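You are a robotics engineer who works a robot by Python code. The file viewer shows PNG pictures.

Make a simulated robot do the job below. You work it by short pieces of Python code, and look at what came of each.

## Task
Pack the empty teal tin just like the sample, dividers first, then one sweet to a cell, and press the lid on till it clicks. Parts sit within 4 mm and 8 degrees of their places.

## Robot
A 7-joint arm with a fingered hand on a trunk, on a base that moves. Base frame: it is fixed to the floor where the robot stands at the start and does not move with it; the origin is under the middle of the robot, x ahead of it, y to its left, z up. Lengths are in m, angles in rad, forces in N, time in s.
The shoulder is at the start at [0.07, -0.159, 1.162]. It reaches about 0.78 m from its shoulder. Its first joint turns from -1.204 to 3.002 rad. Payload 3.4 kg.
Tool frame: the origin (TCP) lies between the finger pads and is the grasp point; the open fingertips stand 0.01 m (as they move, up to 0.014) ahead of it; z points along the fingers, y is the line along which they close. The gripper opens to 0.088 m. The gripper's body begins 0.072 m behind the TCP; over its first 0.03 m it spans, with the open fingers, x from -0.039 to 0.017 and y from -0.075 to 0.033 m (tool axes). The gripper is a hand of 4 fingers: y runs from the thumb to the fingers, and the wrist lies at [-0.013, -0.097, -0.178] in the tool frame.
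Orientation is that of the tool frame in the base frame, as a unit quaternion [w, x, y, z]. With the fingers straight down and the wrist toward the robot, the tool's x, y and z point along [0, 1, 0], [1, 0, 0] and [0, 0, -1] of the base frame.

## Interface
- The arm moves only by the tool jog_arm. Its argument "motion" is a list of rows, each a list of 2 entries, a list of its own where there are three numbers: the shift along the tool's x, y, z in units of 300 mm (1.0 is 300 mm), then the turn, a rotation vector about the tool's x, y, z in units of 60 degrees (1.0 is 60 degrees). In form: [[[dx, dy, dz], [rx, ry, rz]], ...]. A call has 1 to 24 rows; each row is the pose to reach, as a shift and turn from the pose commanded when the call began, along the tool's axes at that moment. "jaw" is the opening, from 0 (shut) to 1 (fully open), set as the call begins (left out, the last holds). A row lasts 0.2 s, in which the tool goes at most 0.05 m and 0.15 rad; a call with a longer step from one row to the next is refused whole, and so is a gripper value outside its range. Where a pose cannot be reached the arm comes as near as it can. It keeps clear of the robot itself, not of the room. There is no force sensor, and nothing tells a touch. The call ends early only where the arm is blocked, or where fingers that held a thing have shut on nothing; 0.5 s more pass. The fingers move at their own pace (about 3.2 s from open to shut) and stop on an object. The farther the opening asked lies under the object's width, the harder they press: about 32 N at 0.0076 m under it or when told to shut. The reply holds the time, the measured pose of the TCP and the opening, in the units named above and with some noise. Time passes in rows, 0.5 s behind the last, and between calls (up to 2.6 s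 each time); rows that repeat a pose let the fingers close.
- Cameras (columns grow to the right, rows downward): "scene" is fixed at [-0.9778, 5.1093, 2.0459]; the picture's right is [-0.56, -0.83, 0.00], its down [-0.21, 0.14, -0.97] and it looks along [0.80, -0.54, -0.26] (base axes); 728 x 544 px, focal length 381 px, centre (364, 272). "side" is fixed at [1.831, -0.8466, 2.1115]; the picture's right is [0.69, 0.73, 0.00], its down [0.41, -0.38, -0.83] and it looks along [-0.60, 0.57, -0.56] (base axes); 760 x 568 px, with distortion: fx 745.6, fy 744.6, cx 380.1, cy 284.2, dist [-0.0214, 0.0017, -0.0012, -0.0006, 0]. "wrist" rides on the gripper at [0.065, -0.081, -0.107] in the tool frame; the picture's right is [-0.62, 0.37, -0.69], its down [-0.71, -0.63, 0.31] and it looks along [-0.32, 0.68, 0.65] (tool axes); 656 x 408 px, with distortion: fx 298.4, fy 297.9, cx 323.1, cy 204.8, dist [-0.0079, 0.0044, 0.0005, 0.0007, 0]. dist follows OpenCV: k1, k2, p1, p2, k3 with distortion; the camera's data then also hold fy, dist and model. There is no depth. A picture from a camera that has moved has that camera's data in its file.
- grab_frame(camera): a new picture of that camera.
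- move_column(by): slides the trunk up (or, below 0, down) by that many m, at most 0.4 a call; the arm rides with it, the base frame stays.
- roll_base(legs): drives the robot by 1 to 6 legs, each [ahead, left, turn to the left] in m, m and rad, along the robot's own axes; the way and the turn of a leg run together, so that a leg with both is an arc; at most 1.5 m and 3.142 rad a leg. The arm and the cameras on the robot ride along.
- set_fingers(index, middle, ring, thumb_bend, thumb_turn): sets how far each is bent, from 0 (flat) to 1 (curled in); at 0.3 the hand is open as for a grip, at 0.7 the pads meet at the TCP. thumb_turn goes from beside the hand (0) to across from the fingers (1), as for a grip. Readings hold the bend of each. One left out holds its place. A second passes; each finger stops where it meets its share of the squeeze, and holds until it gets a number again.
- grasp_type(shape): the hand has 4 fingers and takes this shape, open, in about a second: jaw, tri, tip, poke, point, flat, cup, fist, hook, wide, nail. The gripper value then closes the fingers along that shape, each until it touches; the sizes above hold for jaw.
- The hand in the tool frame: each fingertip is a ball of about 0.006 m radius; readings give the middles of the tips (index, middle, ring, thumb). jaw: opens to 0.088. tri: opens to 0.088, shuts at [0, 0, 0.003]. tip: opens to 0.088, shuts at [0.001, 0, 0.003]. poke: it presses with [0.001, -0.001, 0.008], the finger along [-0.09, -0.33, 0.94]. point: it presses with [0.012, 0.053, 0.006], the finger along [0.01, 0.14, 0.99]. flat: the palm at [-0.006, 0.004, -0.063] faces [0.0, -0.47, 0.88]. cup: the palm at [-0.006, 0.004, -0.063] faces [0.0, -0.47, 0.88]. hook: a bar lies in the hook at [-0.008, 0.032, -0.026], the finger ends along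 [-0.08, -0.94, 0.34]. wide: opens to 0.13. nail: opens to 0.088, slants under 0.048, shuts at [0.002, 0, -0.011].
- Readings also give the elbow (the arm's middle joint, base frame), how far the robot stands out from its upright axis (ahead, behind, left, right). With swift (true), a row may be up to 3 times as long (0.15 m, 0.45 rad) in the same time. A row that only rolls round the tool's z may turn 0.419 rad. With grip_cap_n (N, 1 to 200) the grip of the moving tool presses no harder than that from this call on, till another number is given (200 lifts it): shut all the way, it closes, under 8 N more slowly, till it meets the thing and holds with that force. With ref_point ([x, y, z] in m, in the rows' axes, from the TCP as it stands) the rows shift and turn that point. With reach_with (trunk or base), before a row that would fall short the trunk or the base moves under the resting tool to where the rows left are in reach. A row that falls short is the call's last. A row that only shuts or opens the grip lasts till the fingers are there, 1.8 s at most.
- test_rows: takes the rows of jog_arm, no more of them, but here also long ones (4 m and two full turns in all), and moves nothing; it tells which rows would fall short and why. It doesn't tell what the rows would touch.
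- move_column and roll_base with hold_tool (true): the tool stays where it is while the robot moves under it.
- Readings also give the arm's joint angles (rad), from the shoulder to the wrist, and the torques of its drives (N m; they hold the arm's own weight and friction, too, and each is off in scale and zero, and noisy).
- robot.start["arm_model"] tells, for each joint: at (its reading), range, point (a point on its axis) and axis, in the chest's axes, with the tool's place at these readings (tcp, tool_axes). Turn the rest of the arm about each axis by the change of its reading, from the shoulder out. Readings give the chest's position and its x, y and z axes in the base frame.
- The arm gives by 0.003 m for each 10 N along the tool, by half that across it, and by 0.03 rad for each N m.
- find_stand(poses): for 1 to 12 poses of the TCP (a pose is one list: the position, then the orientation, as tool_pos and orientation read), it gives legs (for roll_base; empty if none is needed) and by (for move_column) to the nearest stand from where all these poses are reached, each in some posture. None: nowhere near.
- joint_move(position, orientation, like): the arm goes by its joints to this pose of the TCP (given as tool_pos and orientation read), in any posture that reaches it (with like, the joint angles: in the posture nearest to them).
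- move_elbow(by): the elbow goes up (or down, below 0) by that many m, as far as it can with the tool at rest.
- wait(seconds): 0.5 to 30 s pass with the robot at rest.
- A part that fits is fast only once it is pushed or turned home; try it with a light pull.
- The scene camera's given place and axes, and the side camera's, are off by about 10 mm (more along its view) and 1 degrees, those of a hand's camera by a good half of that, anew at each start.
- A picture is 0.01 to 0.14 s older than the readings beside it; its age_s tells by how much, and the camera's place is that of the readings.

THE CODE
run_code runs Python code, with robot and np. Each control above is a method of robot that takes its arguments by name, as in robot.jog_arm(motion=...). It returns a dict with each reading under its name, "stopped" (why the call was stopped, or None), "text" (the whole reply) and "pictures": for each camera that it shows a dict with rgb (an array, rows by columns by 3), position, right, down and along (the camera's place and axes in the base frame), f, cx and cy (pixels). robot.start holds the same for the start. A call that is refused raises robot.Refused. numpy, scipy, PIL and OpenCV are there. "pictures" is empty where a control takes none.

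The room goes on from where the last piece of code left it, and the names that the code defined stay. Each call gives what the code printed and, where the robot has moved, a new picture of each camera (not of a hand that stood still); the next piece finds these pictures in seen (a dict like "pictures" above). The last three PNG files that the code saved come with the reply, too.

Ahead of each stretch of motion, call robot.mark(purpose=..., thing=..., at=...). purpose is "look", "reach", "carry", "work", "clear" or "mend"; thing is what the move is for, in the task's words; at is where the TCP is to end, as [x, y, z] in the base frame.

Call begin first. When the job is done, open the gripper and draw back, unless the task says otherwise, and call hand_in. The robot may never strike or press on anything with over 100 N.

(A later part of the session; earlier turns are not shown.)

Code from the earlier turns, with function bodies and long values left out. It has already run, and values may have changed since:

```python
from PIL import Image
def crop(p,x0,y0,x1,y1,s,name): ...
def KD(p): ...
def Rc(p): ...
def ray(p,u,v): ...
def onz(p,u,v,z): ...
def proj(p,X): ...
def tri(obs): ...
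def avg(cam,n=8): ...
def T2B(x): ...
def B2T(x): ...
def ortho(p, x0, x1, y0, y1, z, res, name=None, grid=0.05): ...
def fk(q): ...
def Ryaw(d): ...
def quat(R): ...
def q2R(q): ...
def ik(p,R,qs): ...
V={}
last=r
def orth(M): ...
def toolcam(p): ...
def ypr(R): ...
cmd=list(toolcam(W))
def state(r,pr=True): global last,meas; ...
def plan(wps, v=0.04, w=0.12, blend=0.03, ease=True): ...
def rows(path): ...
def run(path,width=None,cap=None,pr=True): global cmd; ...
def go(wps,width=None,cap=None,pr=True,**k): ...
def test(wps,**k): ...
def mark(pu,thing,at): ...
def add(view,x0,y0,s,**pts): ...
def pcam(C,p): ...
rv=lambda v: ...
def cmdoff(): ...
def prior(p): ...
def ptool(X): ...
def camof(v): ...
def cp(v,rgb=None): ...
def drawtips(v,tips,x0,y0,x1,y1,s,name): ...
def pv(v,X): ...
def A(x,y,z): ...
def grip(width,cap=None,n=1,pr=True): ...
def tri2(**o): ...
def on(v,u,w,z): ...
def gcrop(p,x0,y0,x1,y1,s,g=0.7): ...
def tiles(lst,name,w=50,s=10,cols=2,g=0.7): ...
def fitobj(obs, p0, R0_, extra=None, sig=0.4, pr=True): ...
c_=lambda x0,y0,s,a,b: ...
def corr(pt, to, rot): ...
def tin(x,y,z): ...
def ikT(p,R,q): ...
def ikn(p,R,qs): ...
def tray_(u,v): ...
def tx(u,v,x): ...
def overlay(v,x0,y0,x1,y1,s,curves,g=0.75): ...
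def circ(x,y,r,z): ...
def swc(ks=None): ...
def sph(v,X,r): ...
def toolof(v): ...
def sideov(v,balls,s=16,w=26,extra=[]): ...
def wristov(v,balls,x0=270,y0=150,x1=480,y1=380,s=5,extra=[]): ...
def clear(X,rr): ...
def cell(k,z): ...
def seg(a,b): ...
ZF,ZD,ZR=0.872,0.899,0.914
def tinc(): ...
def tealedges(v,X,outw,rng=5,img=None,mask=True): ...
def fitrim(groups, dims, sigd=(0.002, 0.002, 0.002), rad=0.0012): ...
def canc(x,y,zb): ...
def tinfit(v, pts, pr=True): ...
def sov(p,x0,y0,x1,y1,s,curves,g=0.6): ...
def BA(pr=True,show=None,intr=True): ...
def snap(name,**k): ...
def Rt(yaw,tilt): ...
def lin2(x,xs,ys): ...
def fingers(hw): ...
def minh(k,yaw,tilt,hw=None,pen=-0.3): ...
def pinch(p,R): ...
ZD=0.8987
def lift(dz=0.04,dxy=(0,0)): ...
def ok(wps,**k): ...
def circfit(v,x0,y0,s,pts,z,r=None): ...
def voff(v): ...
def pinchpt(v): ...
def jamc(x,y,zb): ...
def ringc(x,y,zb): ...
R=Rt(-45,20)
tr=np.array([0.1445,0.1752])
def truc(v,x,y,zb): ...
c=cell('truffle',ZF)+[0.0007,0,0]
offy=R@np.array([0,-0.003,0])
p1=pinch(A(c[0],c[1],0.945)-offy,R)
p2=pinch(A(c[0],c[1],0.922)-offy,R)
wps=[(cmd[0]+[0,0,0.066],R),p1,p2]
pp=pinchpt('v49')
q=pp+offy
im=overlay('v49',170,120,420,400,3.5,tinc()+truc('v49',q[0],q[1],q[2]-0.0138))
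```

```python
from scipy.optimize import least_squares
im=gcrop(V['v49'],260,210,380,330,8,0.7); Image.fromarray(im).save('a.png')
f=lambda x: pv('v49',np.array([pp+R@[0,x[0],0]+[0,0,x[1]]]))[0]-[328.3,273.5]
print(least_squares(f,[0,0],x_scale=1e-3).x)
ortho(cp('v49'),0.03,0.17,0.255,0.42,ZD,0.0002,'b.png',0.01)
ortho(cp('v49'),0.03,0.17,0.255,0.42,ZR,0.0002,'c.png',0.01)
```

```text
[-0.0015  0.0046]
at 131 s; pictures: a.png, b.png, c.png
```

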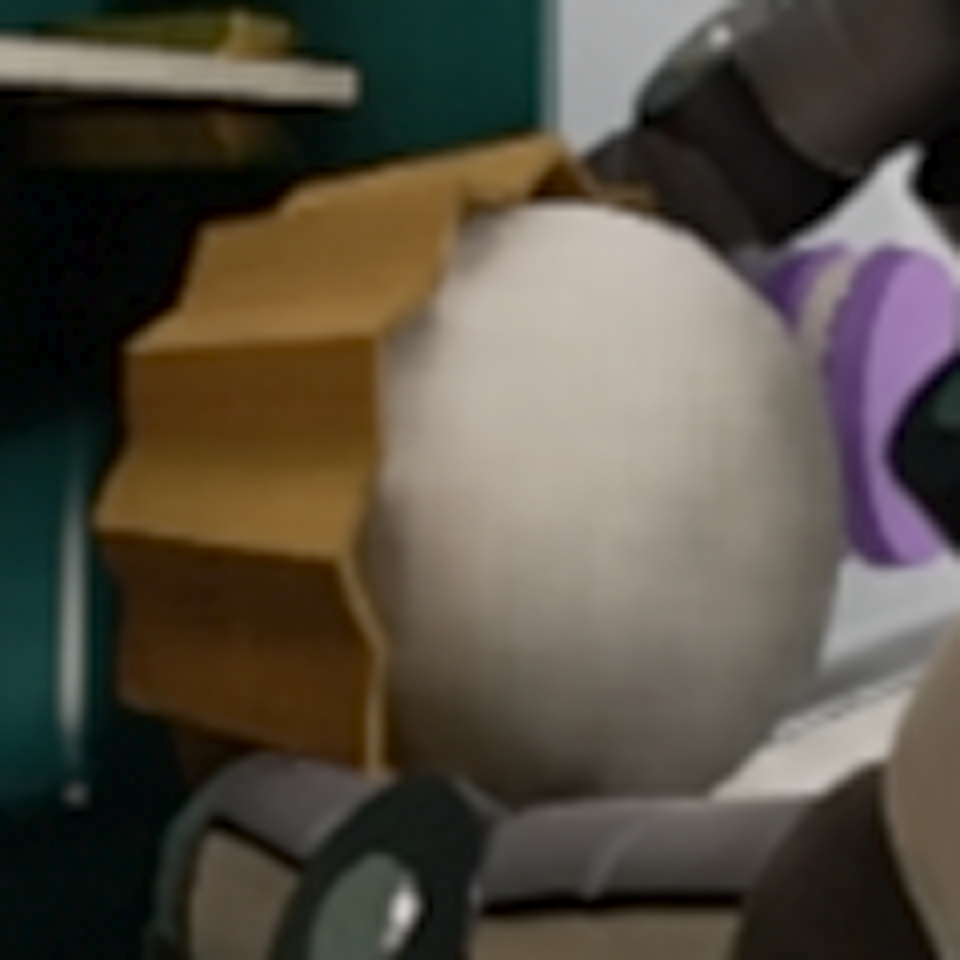

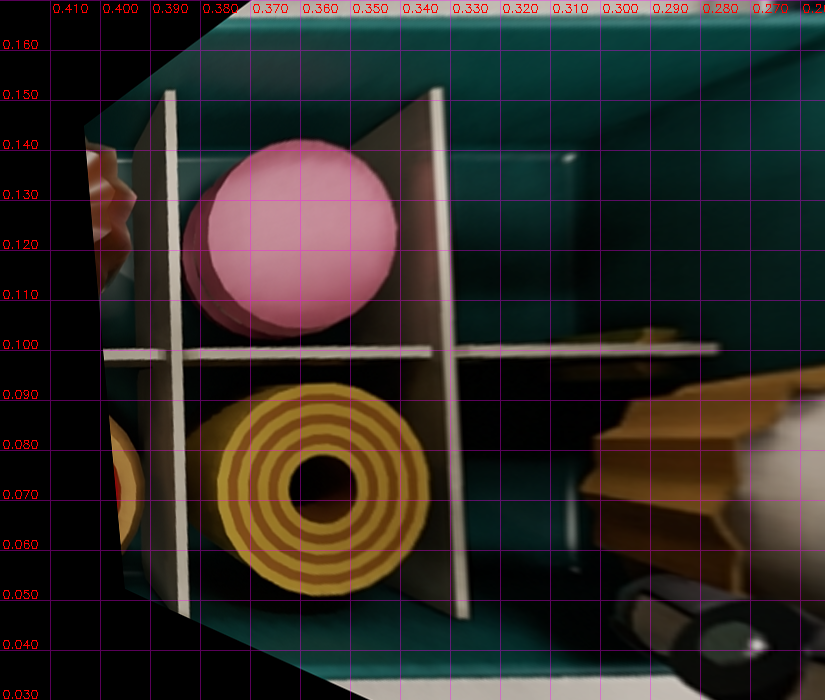

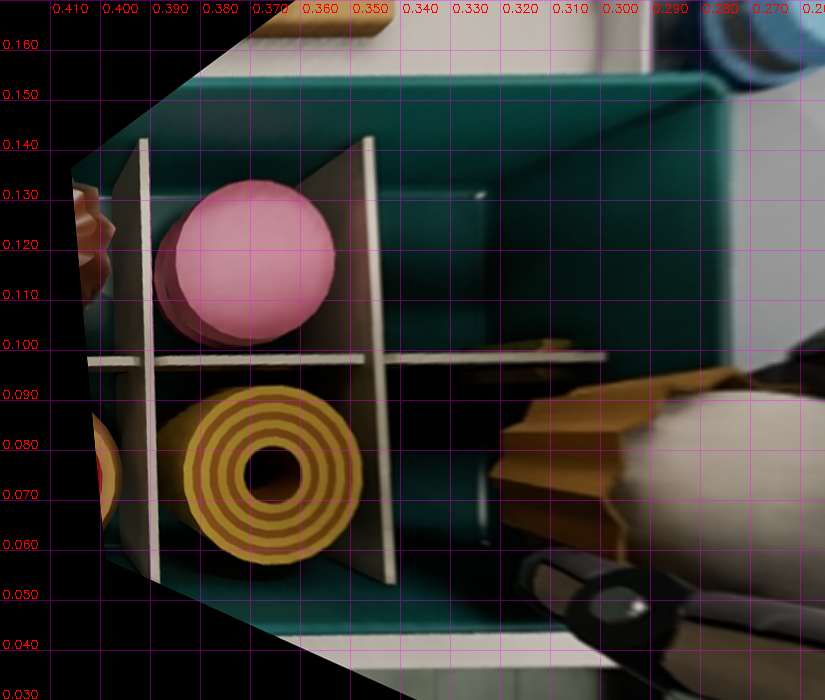

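```python
sh=np.array([-0.0009,0.0020,0])
tgt=cmd[0]+sh+[0,0,ZF+.0245-pp[2]]
go([(cmd[0]+sh+[0,0,-0.007],R),(tgt,R)],v=0.007,blend=0.002)
snap('v50'); pp=pinchpt('v50'); print(voff('v50'),pp)
q=pp+R@[0,-0.0015,0]
im=overlay('v50',170,120,420,400,3.5,tinc()+truc('v50',q[0],q[1],q[2]+.0046-.0168))
Image.fromarray(im).save('a.png')
ortho(cp('v50'),0.03,0.17,0.255,0.42,ZD,0.0002,'b.png',0.01); print(q)
```

```text
t 132.2 stopped None cmd [0.0743 0.3007 0.8989] [-20.   0. -45.] | cam [0.0736 0.2997 0.8996] [-20.09  -0.   -45.2 ] | read [0.0749 0.299  0.8997] w 0.0333
  tips [[-0.0007, 0.0193, 0.0028], [-0.0076, -0.0022, -0.0461], [-0.0206, -0.0054, -0.0521], [0.0001, -0.027, 0.0026]] bend [0.58, 0.98, 1.0, 0.53, 1.0]
  q [2.042, 0.12, 0.789, 1.923, 1.6, 1.461, -0.85] tau [10.19, 0.52, 3.59, -1.98, -0.18, 0.39, 0.05] trunk [-0.785, 0.055]
[ 0.0001 -0.001  -0.0001] [0.0738 0.2991 0.8963]
[0.0727 0.3001 0.8963]
at 132 s; pictures: scene, wrist, side, a.png, b.png
```

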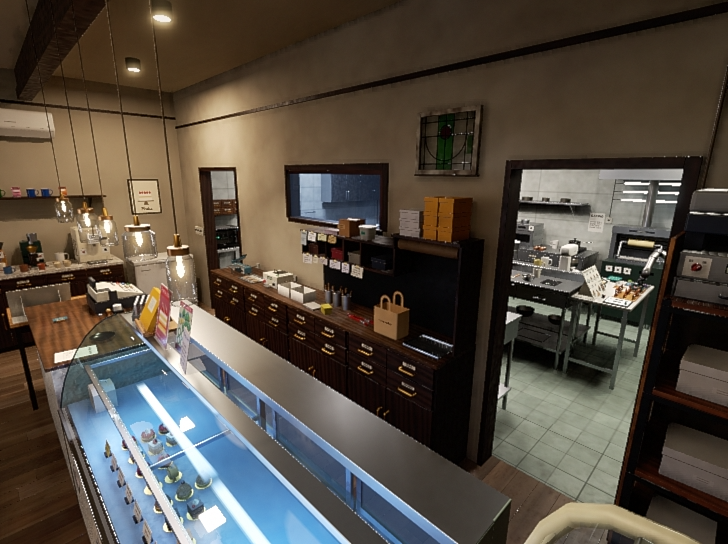

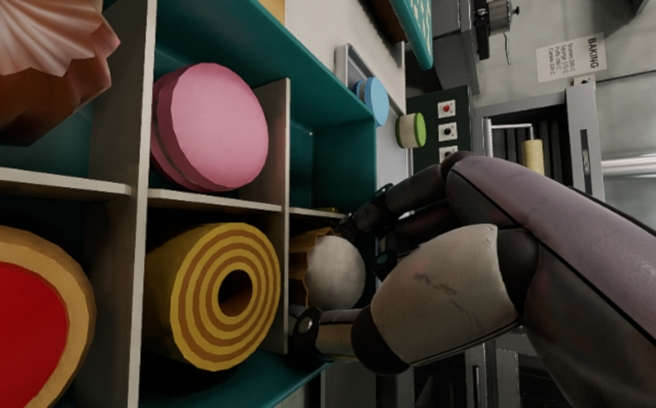

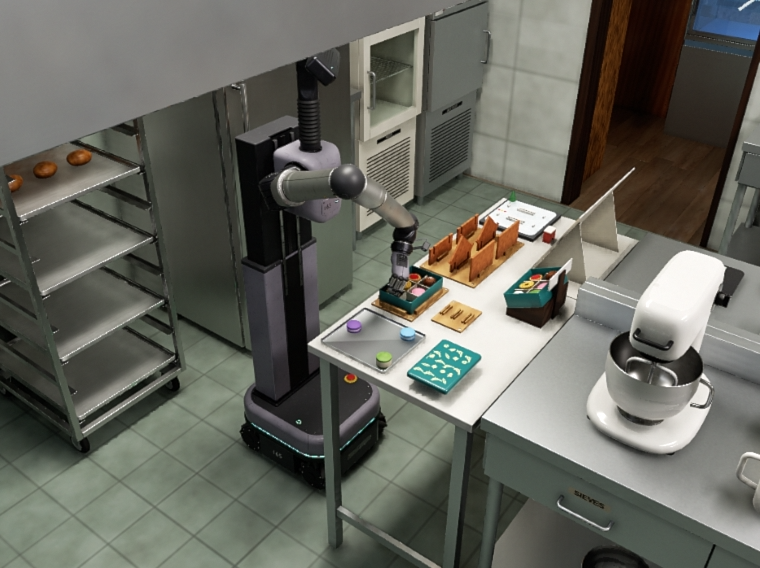

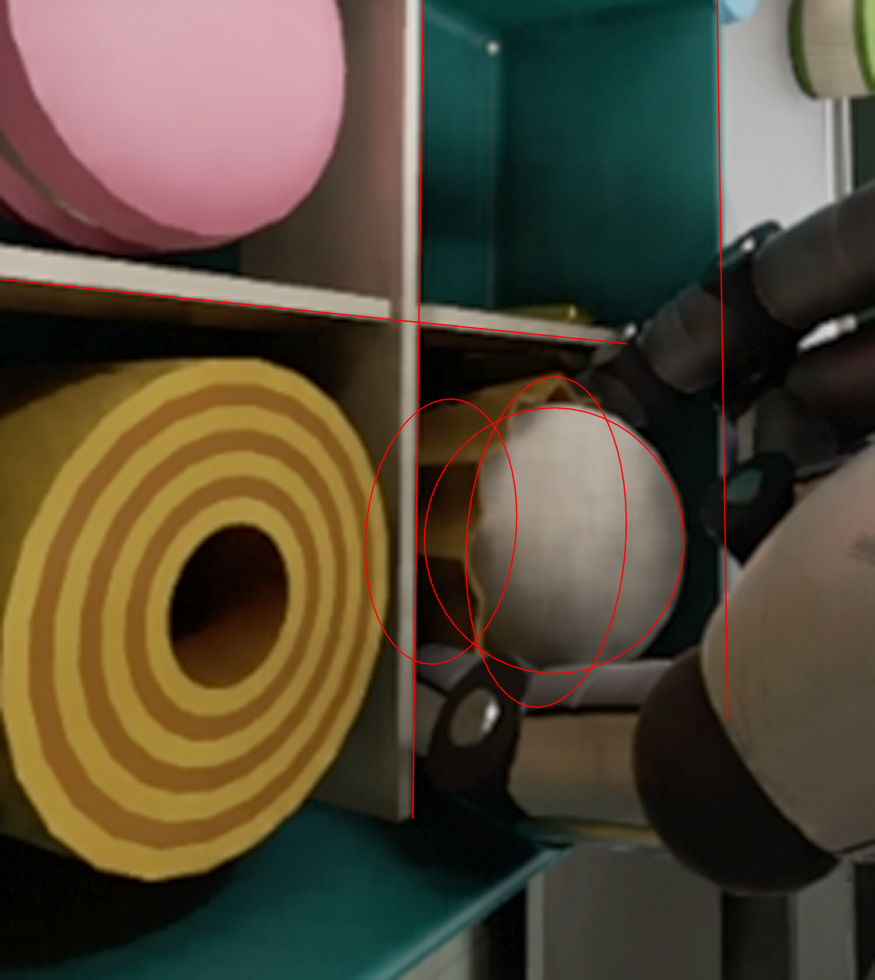

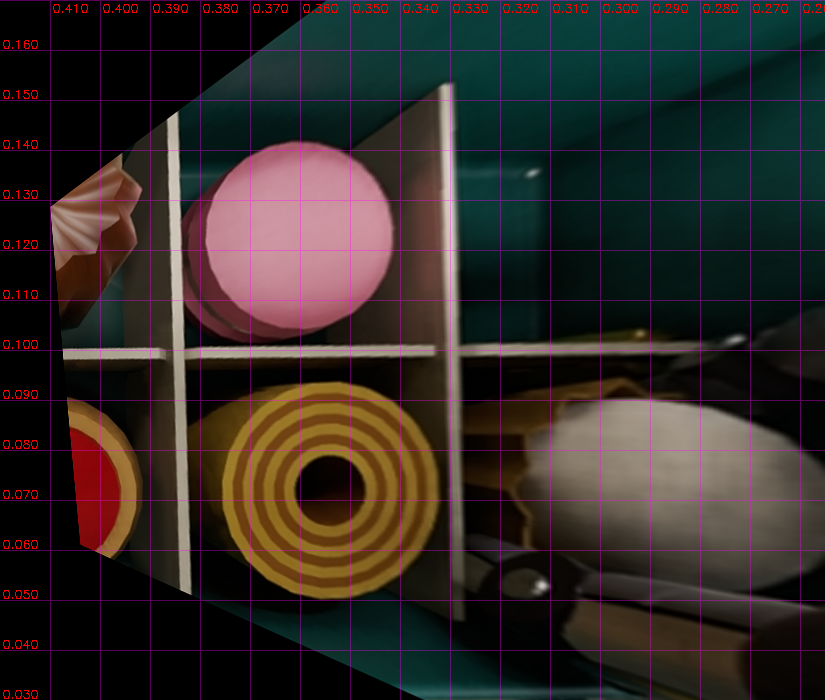

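```python
mark('clear','white truffle',cmd[0]+[0,0,0.04])
grip(0.040)
snap('v51'); pp=pinchpt('v51'); print(voff('v51'),pp)
im=overlay('v51',170,120,420,400,3.5,tinc()+truc('v51',0.073,0.3012,ZF))
Image.fromarray(im).save('a.png')
gr=np.array([0.2222,0.0562])
for Rn in (Rt(45,22),Rt(-135,-25),Rt(-45,-20),Rt(-45,20)):
    test([(cmd[0]+[0,0,0.04],R),pinch((gr[0],gr[1],0.935),Rn),pinch((gr[0],gr[1],0.887),Rn)])
for yaw in (-135,-45,45,135): print(yaw,[(t,minh('green',yaw,t)) for t in (-30,-25,-20,-15,-10,0,10,15,20,25,30)])
```

```text
t 133.7 stopped None cmd [0.0743 0.3007 0.8989] [-20.   0. -45.] | cam [0.0744 0.3006 0.899 ] [-20.08   0.04 -45.16] | read [0.0736 0.2996 0.898 ] w 0.0385
  tips [[-0.0001, 0.024, 0.0029], [-0.0076, -0.0022, -0.0461], [-0.0208, -0.0046, -0.0513], [0.0001, -0.027, 0.0026]] bend [0.53, 0.98, 0.99, 0.51, 1.0]
  q [2.042, 0.119, 0.789, 1.923, 1.6, 1.461, -0.85] tau [10.45, 1.04, 2.95, -1.7, -0.25, 0.66, 0.05] trunk [-0.785, 0.055]
[-0.0001 -0.0006 -0.0007] [0.0736 0.2994 0.8957]
every row is in reach
fingertips at the last pose, as now bent (base frame): [[0.772, 0.211, 0.886], [0.746, 0.197, 0.934], [0.754, 0.189, 0.944], [0.742, 0.171, 0.887]]
every row is in reach
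fingertips at the last pose, as now bent (base frame): [[0.743, 0.173, 0.885], [0.737, 0.21, 0.927], [0.726, 0.221, 0.926], [0.773, 0.215, 0.887]]
every row is in reach
fingertips at the last pose, as now bent (base frame): [[0.776, 0.178, 0.885], [0.741, 0.175, 0.929], [0.731, 0.164, 0.929], [0.735, 0.208, 0.887]]
every row is in reach
fingertips at the last pose, as now bent (base frame): [[0.776, 0.178, 0.886], [0.761, 0.202, 0.934], [0.753, 0.194, 0.944], [0.735, 0.208, 0.887]]
-135 [(-30, 27.5), (-25, 27.5), (-20, 27.0), (-15, 33.0), (-10, 35.0), (0, 38.0), (10, 40.0), (15, 41.0), (20, 41.5), (25, 42.0), (30, 42.5)]
-45 [(-30, 39.5), (-25, 38.5), (-20, 37.5), (-15, 36.5), (-10, 35.5), (0, 37.0), (10, 39.0), (15, 39.5), (20, 40.5), (25, 41.0), (30, 41.5)]
45 [(-30, 42.0), (-25, 41.5), (-20, 41.0), (-15, 40.0), (-10, 39.5), (0, 37.0), (10, 33.0), (15, 28.0), (20, 27.5), (25, 28.0), (30, 28.0)]
135 [(-30, 42.0), (-25, 41.5), (-20, 41.0), (-15, 40.5), (-10, 39.5), (0, 38.0), (10, 40.0), (15, 40.5), (20, 41.0), (25, 42.0), (30, 42.5)]
at 134 s; pictures: scene, wrist, side, a.png
```

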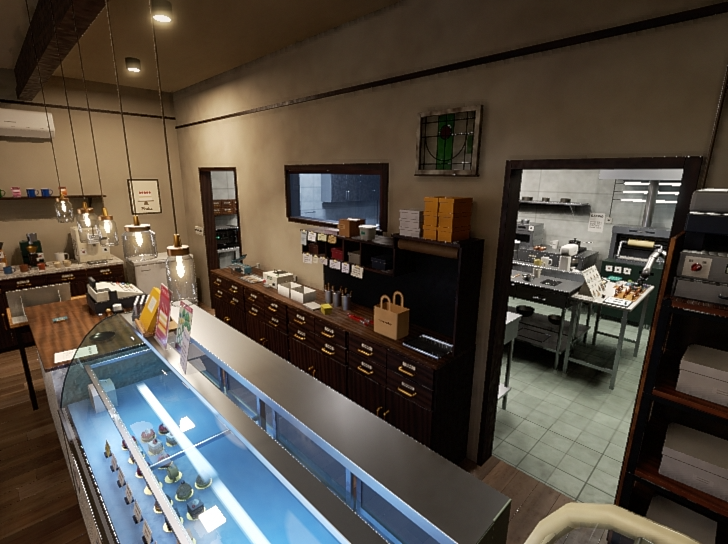

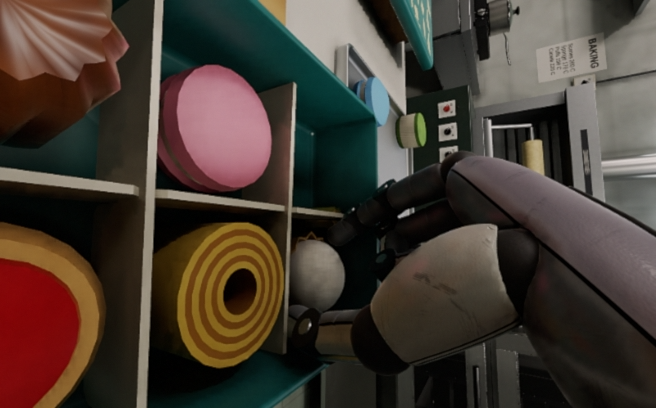

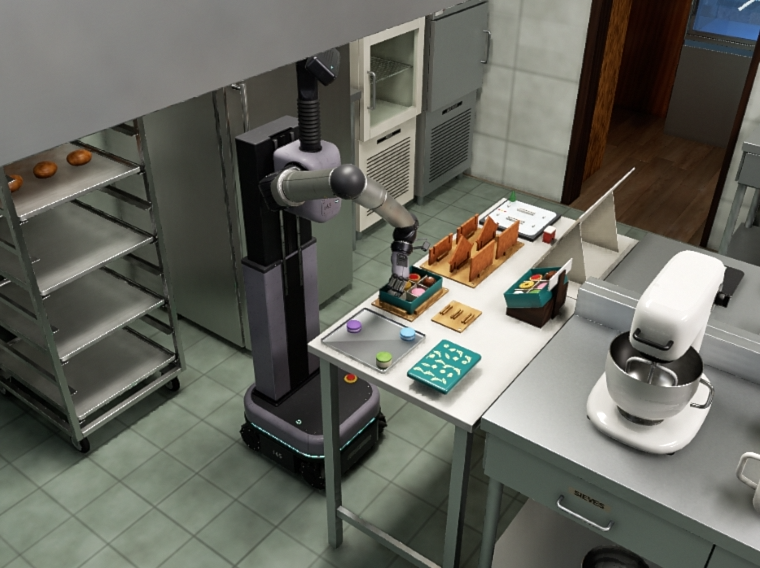

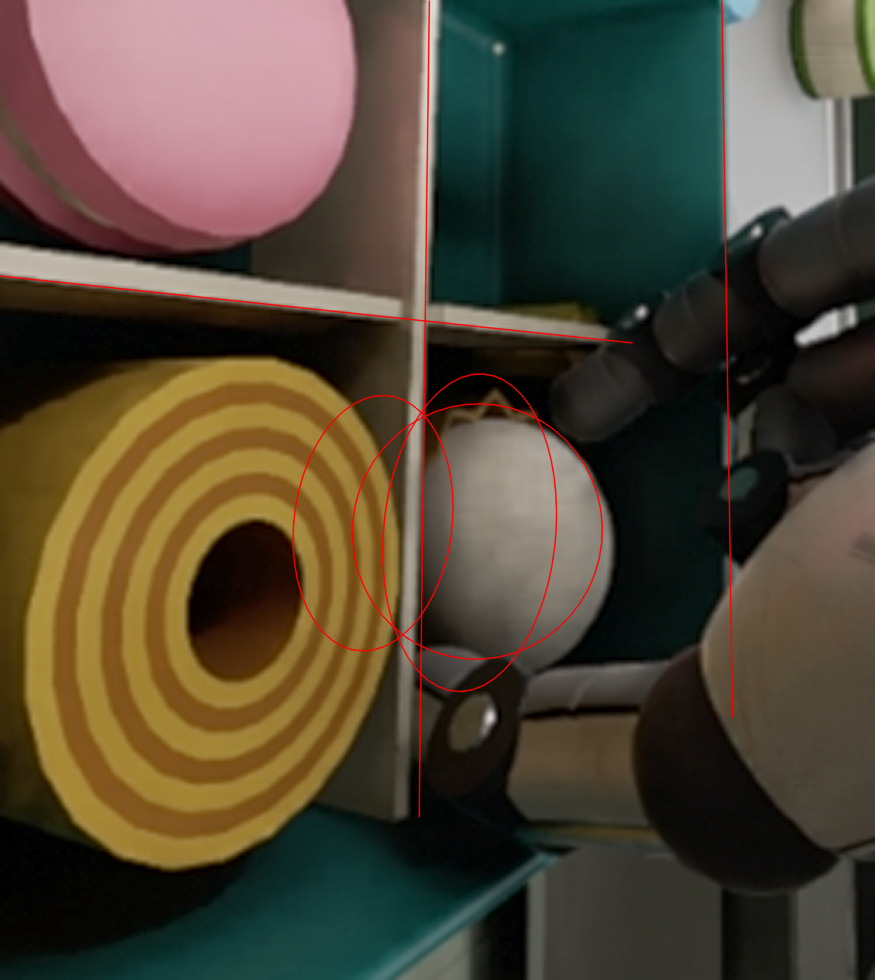

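```python
cg=cell('green',ZF)+[0.0007,0,0]
for Rn in (Rt(45,20),Rt(55,20),Rt(-135,-25)):
    test([(cmd[0]+[0,0,0.04],R),pinch((gr[0],gr[1],0.935),Rn),pinch((gr[0],gr[1],0.887),Rn),pinch((gr[0],gr[1],0.955),Rn),pinch((cg[0],cg[1],0.955),Rn),pinch((cg[0],cg[1],0.899),Rn)],v=0.06,w=0.25)
print([ (j['range']) for j in robot.start['arm_model']['joints']] if 'joints' in robot.start['arm_model'] else robot.start['arm_model'])
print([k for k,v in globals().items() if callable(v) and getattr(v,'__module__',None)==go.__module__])
```

```text
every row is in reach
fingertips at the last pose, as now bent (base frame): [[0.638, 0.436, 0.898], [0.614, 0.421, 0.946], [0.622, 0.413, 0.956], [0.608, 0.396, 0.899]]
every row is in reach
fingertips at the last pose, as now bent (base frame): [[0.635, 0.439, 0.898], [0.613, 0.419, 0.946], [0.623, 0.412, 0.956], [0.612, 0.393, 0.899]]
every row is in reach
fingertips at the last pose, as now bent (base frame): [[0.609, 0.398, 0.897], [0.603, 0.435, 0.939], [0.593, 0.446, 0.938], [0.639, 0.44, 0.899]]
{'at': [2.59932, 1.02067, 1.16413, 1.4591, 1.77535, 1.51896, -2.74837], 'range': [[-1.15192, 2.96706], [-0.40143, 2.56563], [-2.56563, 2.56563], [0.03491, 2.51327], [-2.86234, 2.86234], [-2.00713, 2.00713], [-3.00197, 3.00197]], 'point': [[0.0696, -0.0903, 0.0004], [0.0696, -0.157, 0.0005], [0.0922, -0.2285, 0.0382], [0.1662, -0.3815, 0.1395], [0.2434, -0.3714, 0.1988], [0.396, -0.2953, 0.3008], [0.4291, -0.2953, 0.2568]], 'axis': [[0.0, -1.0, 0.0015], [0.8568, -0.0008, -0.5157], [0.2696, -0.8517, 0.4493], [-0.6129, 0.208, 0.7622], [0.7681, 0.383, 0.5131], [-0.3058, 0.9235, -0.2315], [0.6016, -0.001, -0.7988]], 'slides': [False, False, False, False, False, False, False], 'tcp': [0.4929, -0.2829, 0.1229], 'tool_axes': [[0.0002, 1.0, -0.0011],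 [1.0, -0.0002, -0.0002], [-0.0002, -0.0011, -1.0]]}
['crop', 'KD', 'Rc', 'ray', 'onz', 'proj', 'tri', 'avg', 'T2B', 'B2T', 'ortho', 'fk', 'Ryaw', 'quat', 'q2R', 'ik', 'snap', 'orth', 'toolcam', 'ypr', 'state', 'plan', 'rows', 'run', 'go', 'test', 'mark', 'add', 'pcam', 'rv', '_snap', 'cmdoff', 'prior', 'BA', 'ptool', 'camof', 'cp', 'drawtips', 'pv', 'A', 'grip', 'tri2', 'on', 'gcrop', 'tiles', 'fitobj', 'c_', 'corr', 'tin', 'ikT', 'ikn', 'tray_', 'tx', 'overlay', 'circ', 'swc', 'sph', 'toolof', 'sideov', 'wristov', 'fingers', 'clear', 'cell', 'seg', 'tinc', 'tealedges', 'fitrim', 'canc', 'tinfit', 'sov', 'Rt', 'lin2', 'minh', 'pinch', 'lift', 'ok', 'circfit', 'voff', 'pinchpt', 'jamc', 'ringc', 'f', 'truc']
at 134 s; pictures: scene, wrist, side
```

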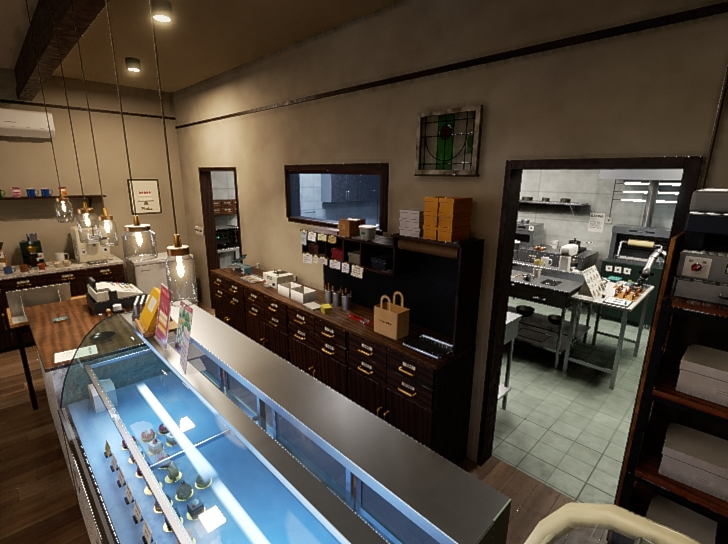

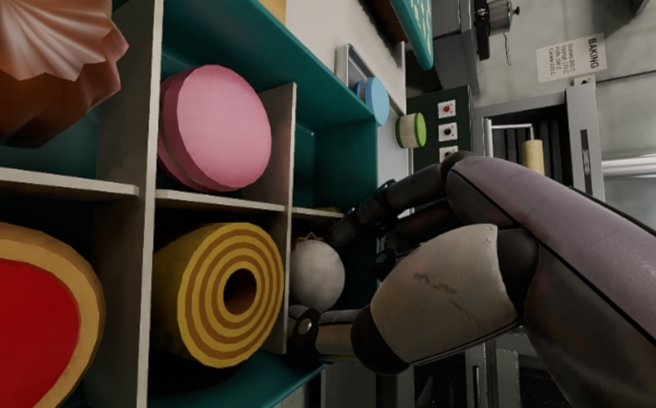

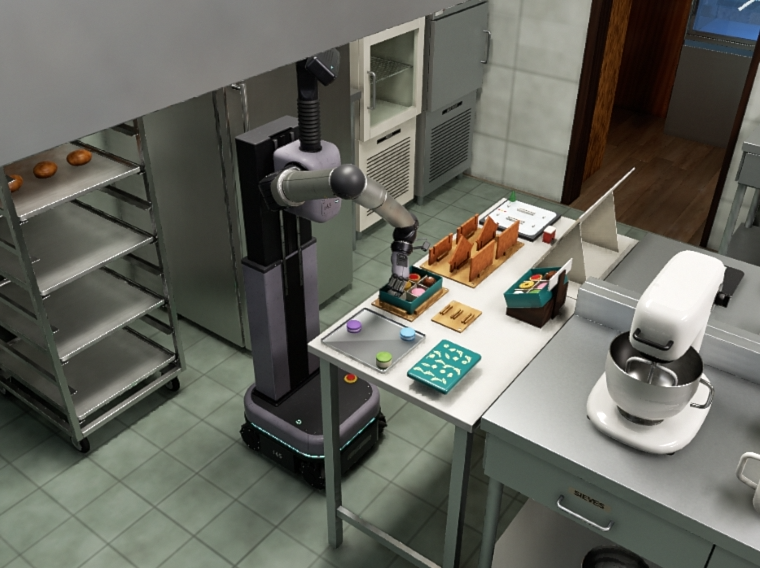

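```python
def simq(wps,q=None,every=None):
    q=np.array(last['joint angles'] if q is None else q); sv=[cmd[0].copy(),cmd[1].copy()]
    try:
        for w_ in wps:
            for p_,R_ in plan([w_],v=0.03,w=0.1): q=ikn(p_,R_,q)
            cmd[0],cmd[1]=np.array(w_[0],float),w_[1]; print(np.round(w_[0],3),q.round(2))
    finally: cmd[0],cmd[1]=sv
for Rn in (Rt(45,20),Rt(-135,-25)):
    simq([(cmd[0]+[0,0,0.04],R),pinch((gr[0],gr[1],0.935),Rn),pinch((gr[0],gr[1],0.887),Rn),pinch((cg[0],cg[1],0.955),Rn),pinch((cg[0],cg[1],0.899),Rn),((0.37,0.115,0.95),Ryaw(0)),((0.37,0.115,0.89),Ryaw(0)),((0.1,0.355,0.93),Ryaw(0))]); print()
```

```text
[0.074 0.301 0.939] [ 2.13  0.16  0.84  1.96  1.66  1.51 -0.91]
[0.222 0.057 0.938] [ 2.42  0.65 -0.06  1.66  0.72 -0.23 -2.18]
[0.222 0.057 0.89 ] [ 2.26  0.77  0.08  1.62  0.7  -0.14 -2.27]
[0.127 0.301 0.958] [ 2.36  0.59  0.57  2.26  0.79  0.61 -1.97]
[0.127 0.301 0.902] [ 2.14  0.6   0.6   2.21  0.56  0.69 -1.86]
[0.37  0.115 0.95 ] [ 1.78  0.52  0.84  0.81  2.02  0.64 -2.92]
[0.37  0.115 0.89 ] [ 1.64  0.49  0.86  0.73  2.03  0.55 -2.95]
[0.1   0.355 0.93 ] [ 2.2   0.36  0.75  2.22  0.98  0.96 -1.07]

[0.074 0.301 0.939] [ 2.13  0.16  0.84  1.96  1.66  1.51 -0.91]
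[0.221 0.057 0.937] [ 1.97  0.42  0.54  1.25  1.74  1.52 -0.05]
[0.221 0.057 0.889] [ 1.85  0.39  0.53  1.18  1.73  1.45 -0.01]
[0.127 0.301 0.957] [2.01 0.03 0.82 1.49 2.04 1.72 0.49]
[0.127 0.301 0.901] [ 1.89 -0.01  0.77  1.43  1.99  1.64  0.52]
[0.37  0.115 0.95 ] [ 1.75  0.55  0.93  0.81  1.92  0.67 -2.9 ]
[0.37  0.115 0.89 ] [ 1.61  0.51  0.95  0.73  1.93  0.58 -2.93]
[0.1   0.355 0.93 ] [ 2.09  0.46  0.86  2.22  0.95  1.08 -1.17]
at 134 s; pictures: none, as the robot has not moved
```

```python
lift(0.04,(0.003,-0.005))
R=Rt(-10,20)
mark('reach','green cake',[gr[0],gr[1],0.89])
wps=[pinch(A(0.212,0.074,0.94),R),pinch(A(gr[0],gr[1],0.911),R)]
simq(wps+[pinch((cg[0],cg[1],0.955),Rt(45,20))])
ok(wps); print(len(plan(wps)))
go(wps,width=0.052)
snap('v52'); print(voff('v52'),pinchpt('v52'))
im=overlay('v52',200,170,400,370,4,swc(['green']))
Image.fromarray(im).save('a.png')
```

```text
[0.212 0.076 0.943] [ 2.3   0.73  0.38  1.81  1.09  0.85 -1.84]
[0.222 0.058 0.914] [ 2.21  0.73  0.38  1.73  1.04  0.79 -1.83]
[0.127 0.301 0.958] [ 2.36  0.59  0.57  2.26  0.79  0.61 -1.97]
9
t 138.0 stopped None cmd [0.2224 0.0579 0.914 ] [-20.  -0. -10.] | cam [0.2229 0.0569 0.9146] [-19.9   -0.02 -10.29] | read [0.2229 0.056  0.9139] w 0.0508
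  tips [[0.0007, 0.0311, 0.0026], [-0.007, -0.0031, -0.0403], [-0.0213, -0.0062, -0.0465], [-0.0001, -0.0336, 0.0022]] bend [0.46, 0.93, 0.95, 0.48, 1.0]
  q [2.204, 0.742, 0.398, 1.73, 1.04, 0.808, -1.838] tau [9.95, -3.8, 4.48, -2.69, -0.22, 0.06, 0.0] trunk [-0.785, 0.055]
[ 0.0004 -0.001  -0.0003] [0.2226 0.056  0.9112]
at 138 s; pictures: scene, wrist, side, a.png
```

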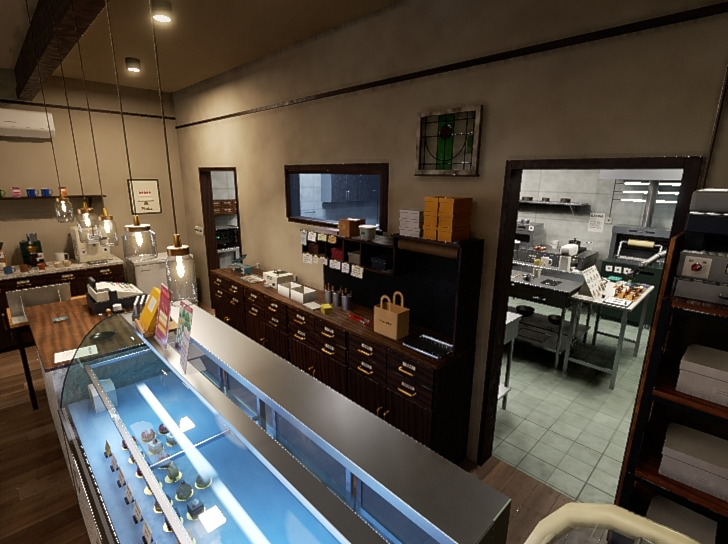

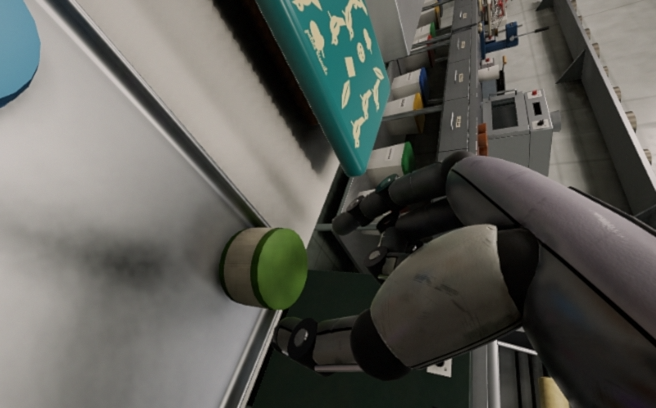

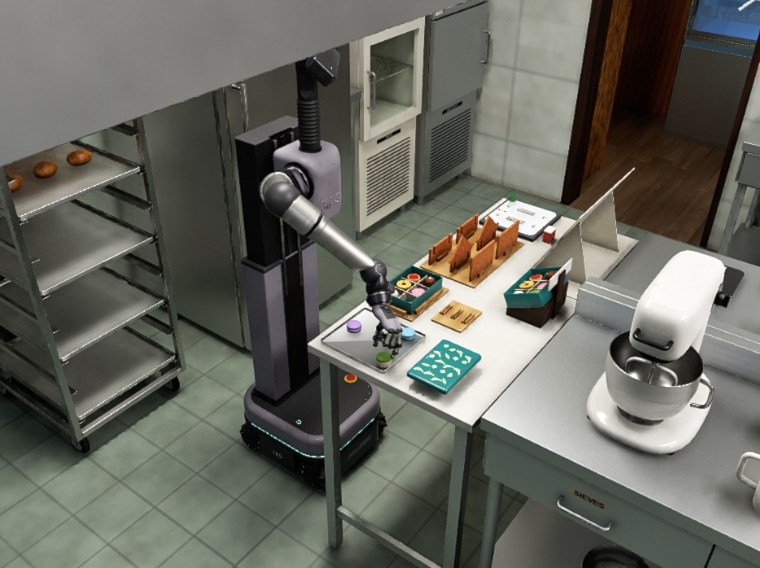

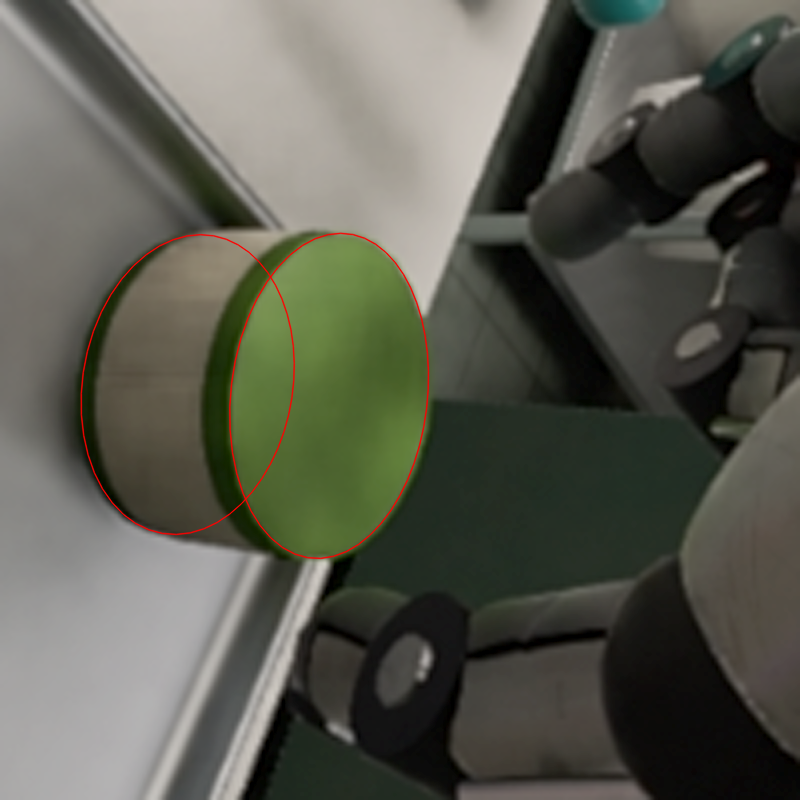

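```python
go([pinch(np.r_[gr,0.8862]-voff('v52'),R)],v=0.012,pr=False)
grip(0,cap=4)
snap('v53'); print(voff('v53'),pinchpt('v53'))
im=overlay('v53',220,170,420,370,4,swc(['green']))
Image.fromarray(im).save('a.png')
```

```text
t 140.7 stopped None cmd [0.222  0.0581 0.8891] [-20.  -0. -10.] | cam [0.2228 0.0585 0.8895] [-19.82   0.03  -9.82] | read [0.222  0.0576 0.8884] w 0.0335
  tips [[0.0003, 0.0208, 0.0025], [-0.0067, -0.0029, -0.0453], [-0.0211, -0.0057, -0.05], [-0.0003, -0.024, 0.002]] bend [0.56, 0.97, 0.98, 0.53, 1.0]
  q [2.133, 0.73, 0.4, 1.712, 0.97, 0.784, -1.768] tau [10.58, -3.06, 4.11, -2.5, -0.3, 0.13, 0.04] trunk [-0.785, 0.055]
[ 0.0003 -0.0003 -0.0005] [0.2221 0.0569 0.886 ]
at 141 s; pictures: scene, wrist, side, a.png
```

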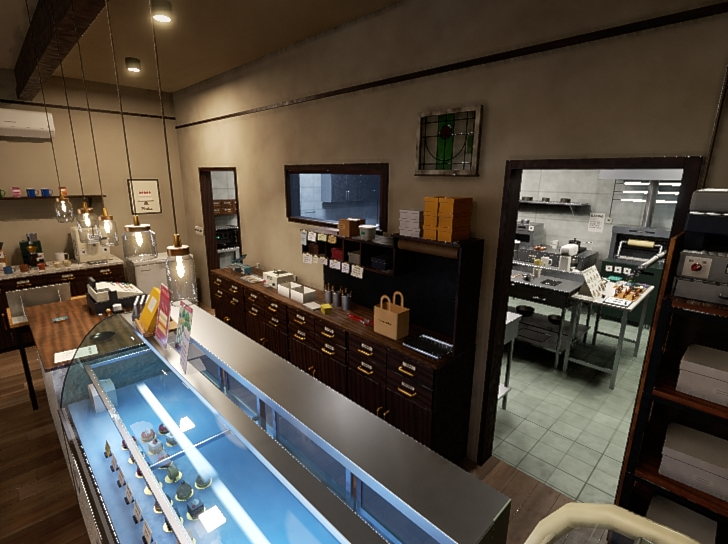

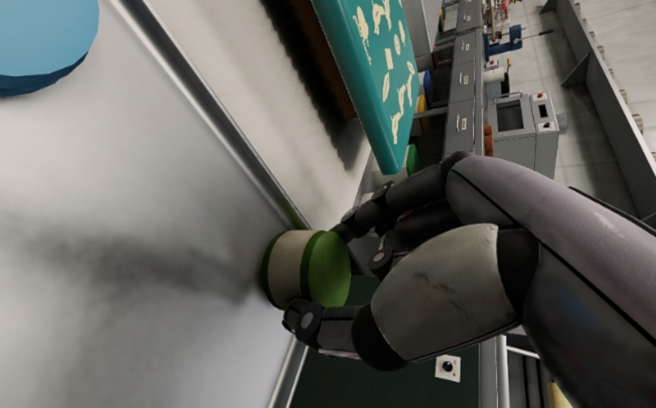

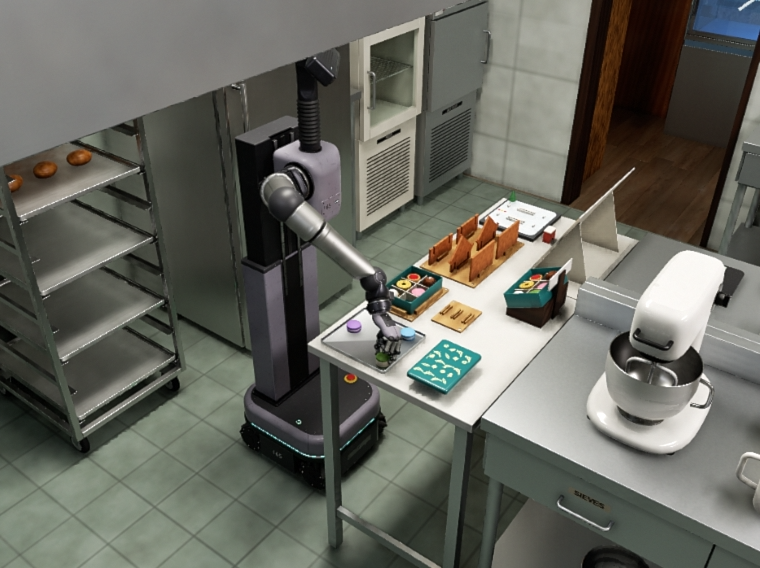

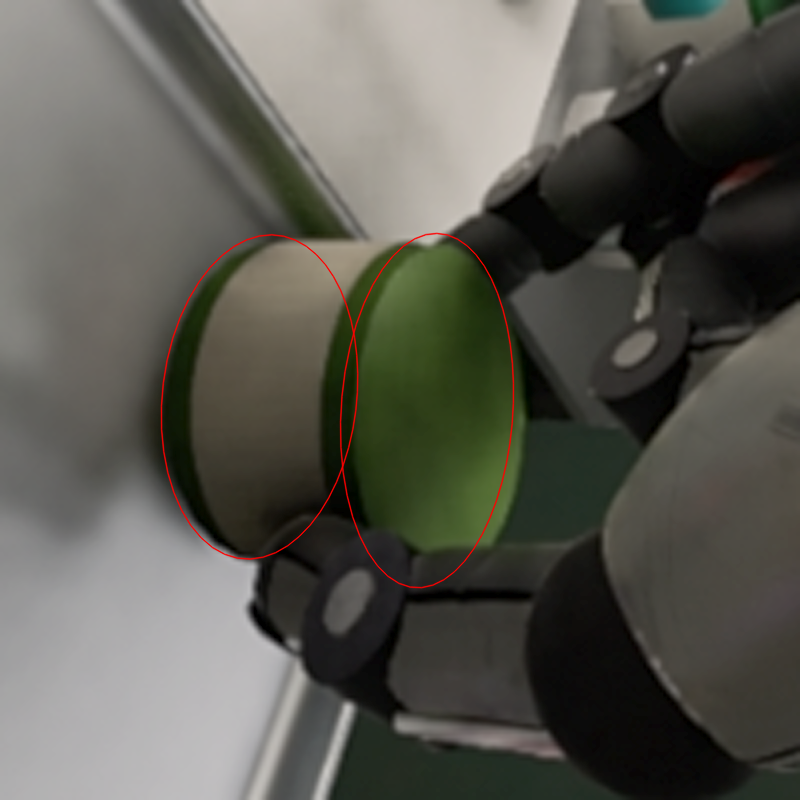

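```python
mark('carry','green cake',[cg[0],cg[1],0.90])
R0_=R; R=Rt(45,20)
offy=R@np.array([0,-0.0012,0])
wps=[(cmd[0]+[0,0,0.07],R0_),pinch(A(cg[0],cg[1],0.958)-offy,R),pinch(A(cg[0],cg[1],0.933)-offy,R)]
ok(wps,v=0.028,w=0.1,blend=0.018)
go(wps,v=0.028,w=0.1,blend=0.018)
snap('v54'); pp=pinchpt('v54'); print(voff('v54'),pp)
def grc(x,y,zb): return [circ(x,y,.02,zb+.003),circ(x,y,.02,zb+.0273)]
q=pp+offy
im=overlay('v54',170,120,420,400,3.5,tinc()+grc(q[0],q[1],q[2]-0.022))
Image.fromarray(im).save('a.png')
ortho(cp('v54'),0.03,0.17,0.255,0.45,ZD,0.0002,'b.png',0.01); print(q)
```

```text
t 144.3 stopped None cmd [0.1279 0.3025 0.936 ] [-20.   0.  45.] | cam [0.1285 0.3    0.9358] [-19.97   0.06  45.15] | read [0.1301 0.3005 0.9345] w 0.0328
  tips [[0.0006, 0.0197, 0.0029], [-0.0062, -0.0032, -0.046], [-0.0206, -0.0054, -0.0516], [0.0002, -0.0232, 0.0021]] bend [0.57, 0.98, 1.0, 0.54, 1.0]
  q [2.248, 0.611, 0.613, 2.238, 0.712, 0.663, -1.958] tau [9.27, -1.01, 3.94, -1.6, -0.3, 0.02, 0.02] trunk [-0.785, 0.055]
[ 0.0008 -0.0015 -0.0009] [0.1293 0.3004 0.9326]
[0.1285 0.2996 0.9326]
at 144 s; pictures: scene, wrist, side, a.png, b.png
```

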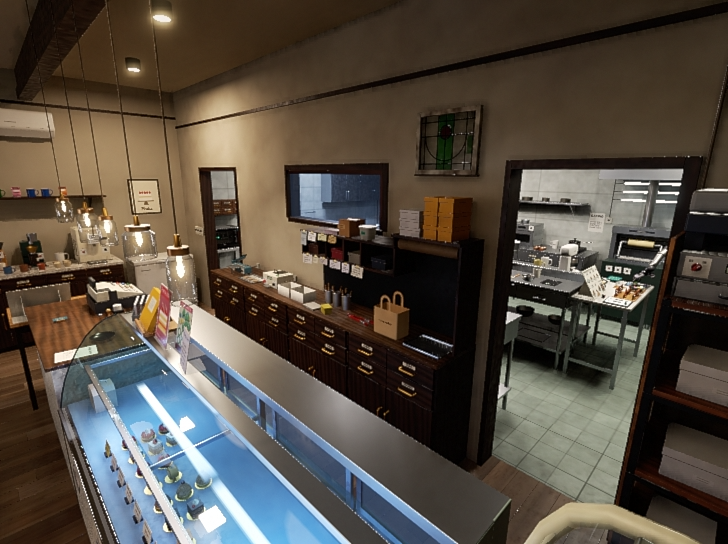

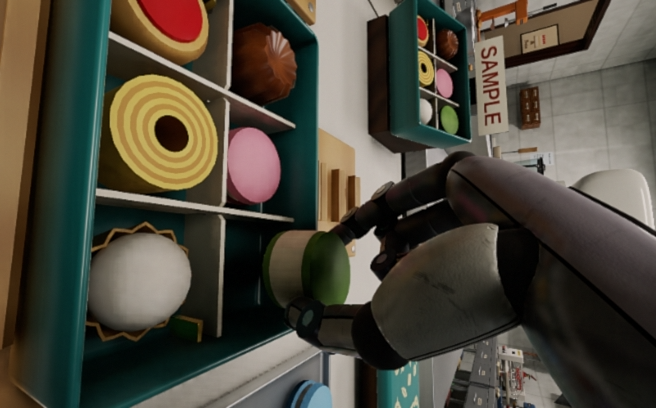

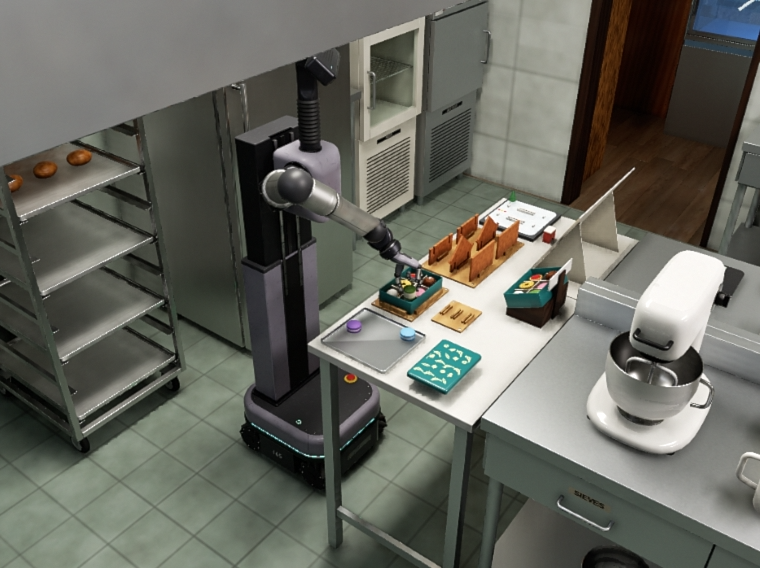

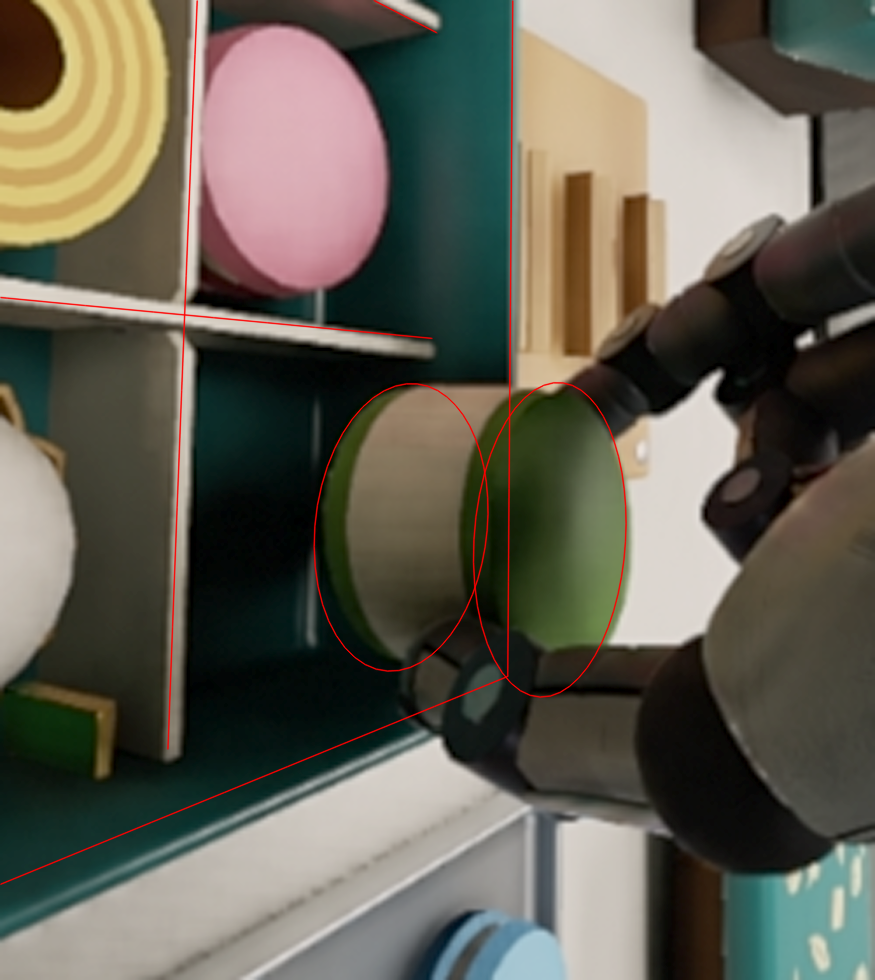

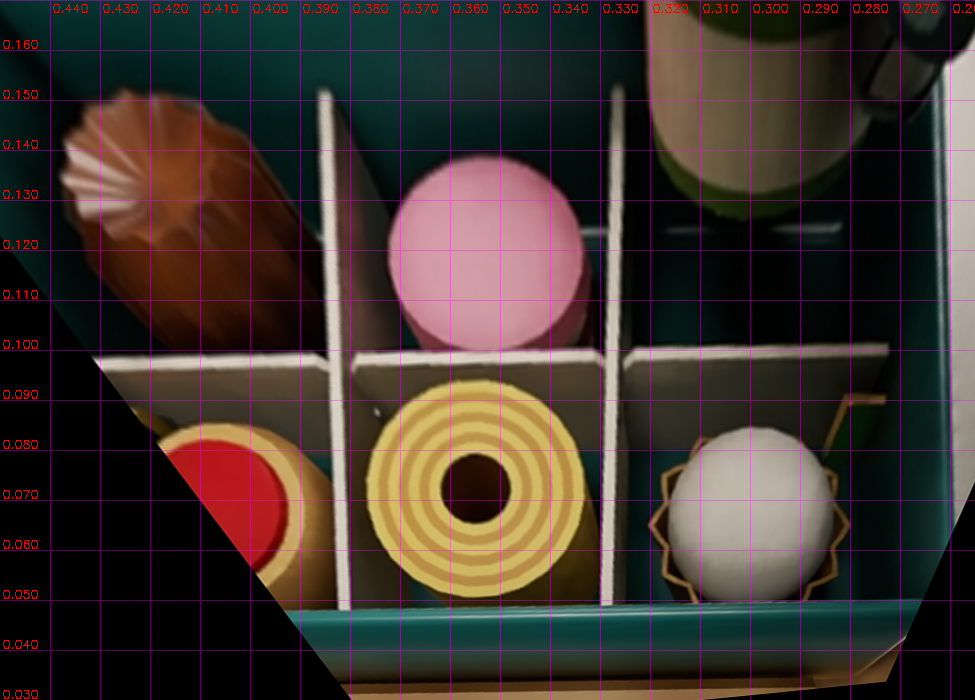

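```python
print([minh('green',45,20,hw) for hw in (22,23,24,25,26)])
sh=np.array([-0.0009,0.0009,0])
tgt=cmd[0]+sh+[0,0,ZF+.0258-pp[2]]
go([(cmd[0]+sh+[0,0,-0.008],R),(tgt,R)],v=0.008,blend=0.002)
snap('v55'); pp=pinchpt('v55'); print(voff('v55'),pp)
q=pp+offy
im=overlay('v55',170,120,420,400,3.5,tinc()+grc(q[0],q[1],q[2]-0.0215))
Image.fromarray(im).save('a.png')
ortho(cp('v55'),0.03,0.17,0.255,0.45,ZD,0.0002,'b.png',0.01); print(q)
```

```text
[23.5, 24.0, 24.5, 25.5, 26.5]
t 146.0 stopped None cmd [0.127  0.3034 0.9013] [-20.   0.  45.] | cam [0.1271 0.3039 0.9004] [-20.03   0.04  45.23] | read [0.1281 0.303  0.8999] w 0.0327
  tips [[0.0006, 0.0197, 0.0029], [-0.0062, -0.0032, -0.046], [-0.0207, -0.0034, -0.053], [0.0017, -0.0228, 0.0025]] bend [0.57, 0.98, 1.0, 0.53, 1.0]
  q [2.108, 0.613, 0.639, 2.21, 0.572, 0.714, -1.894] tau [9.03, -1.56, 4.54, -1.33, -0.35, 0.16, 0.06] trunk [-0.785, 0.055]
[ 0.0004 -0.0002 -0.001 ] [0.128  0.3025 0.8977]
[0.1272 0.3017 0.8977]
at 146 s; pictures: scene, wrist, side, a.png, b.png
```

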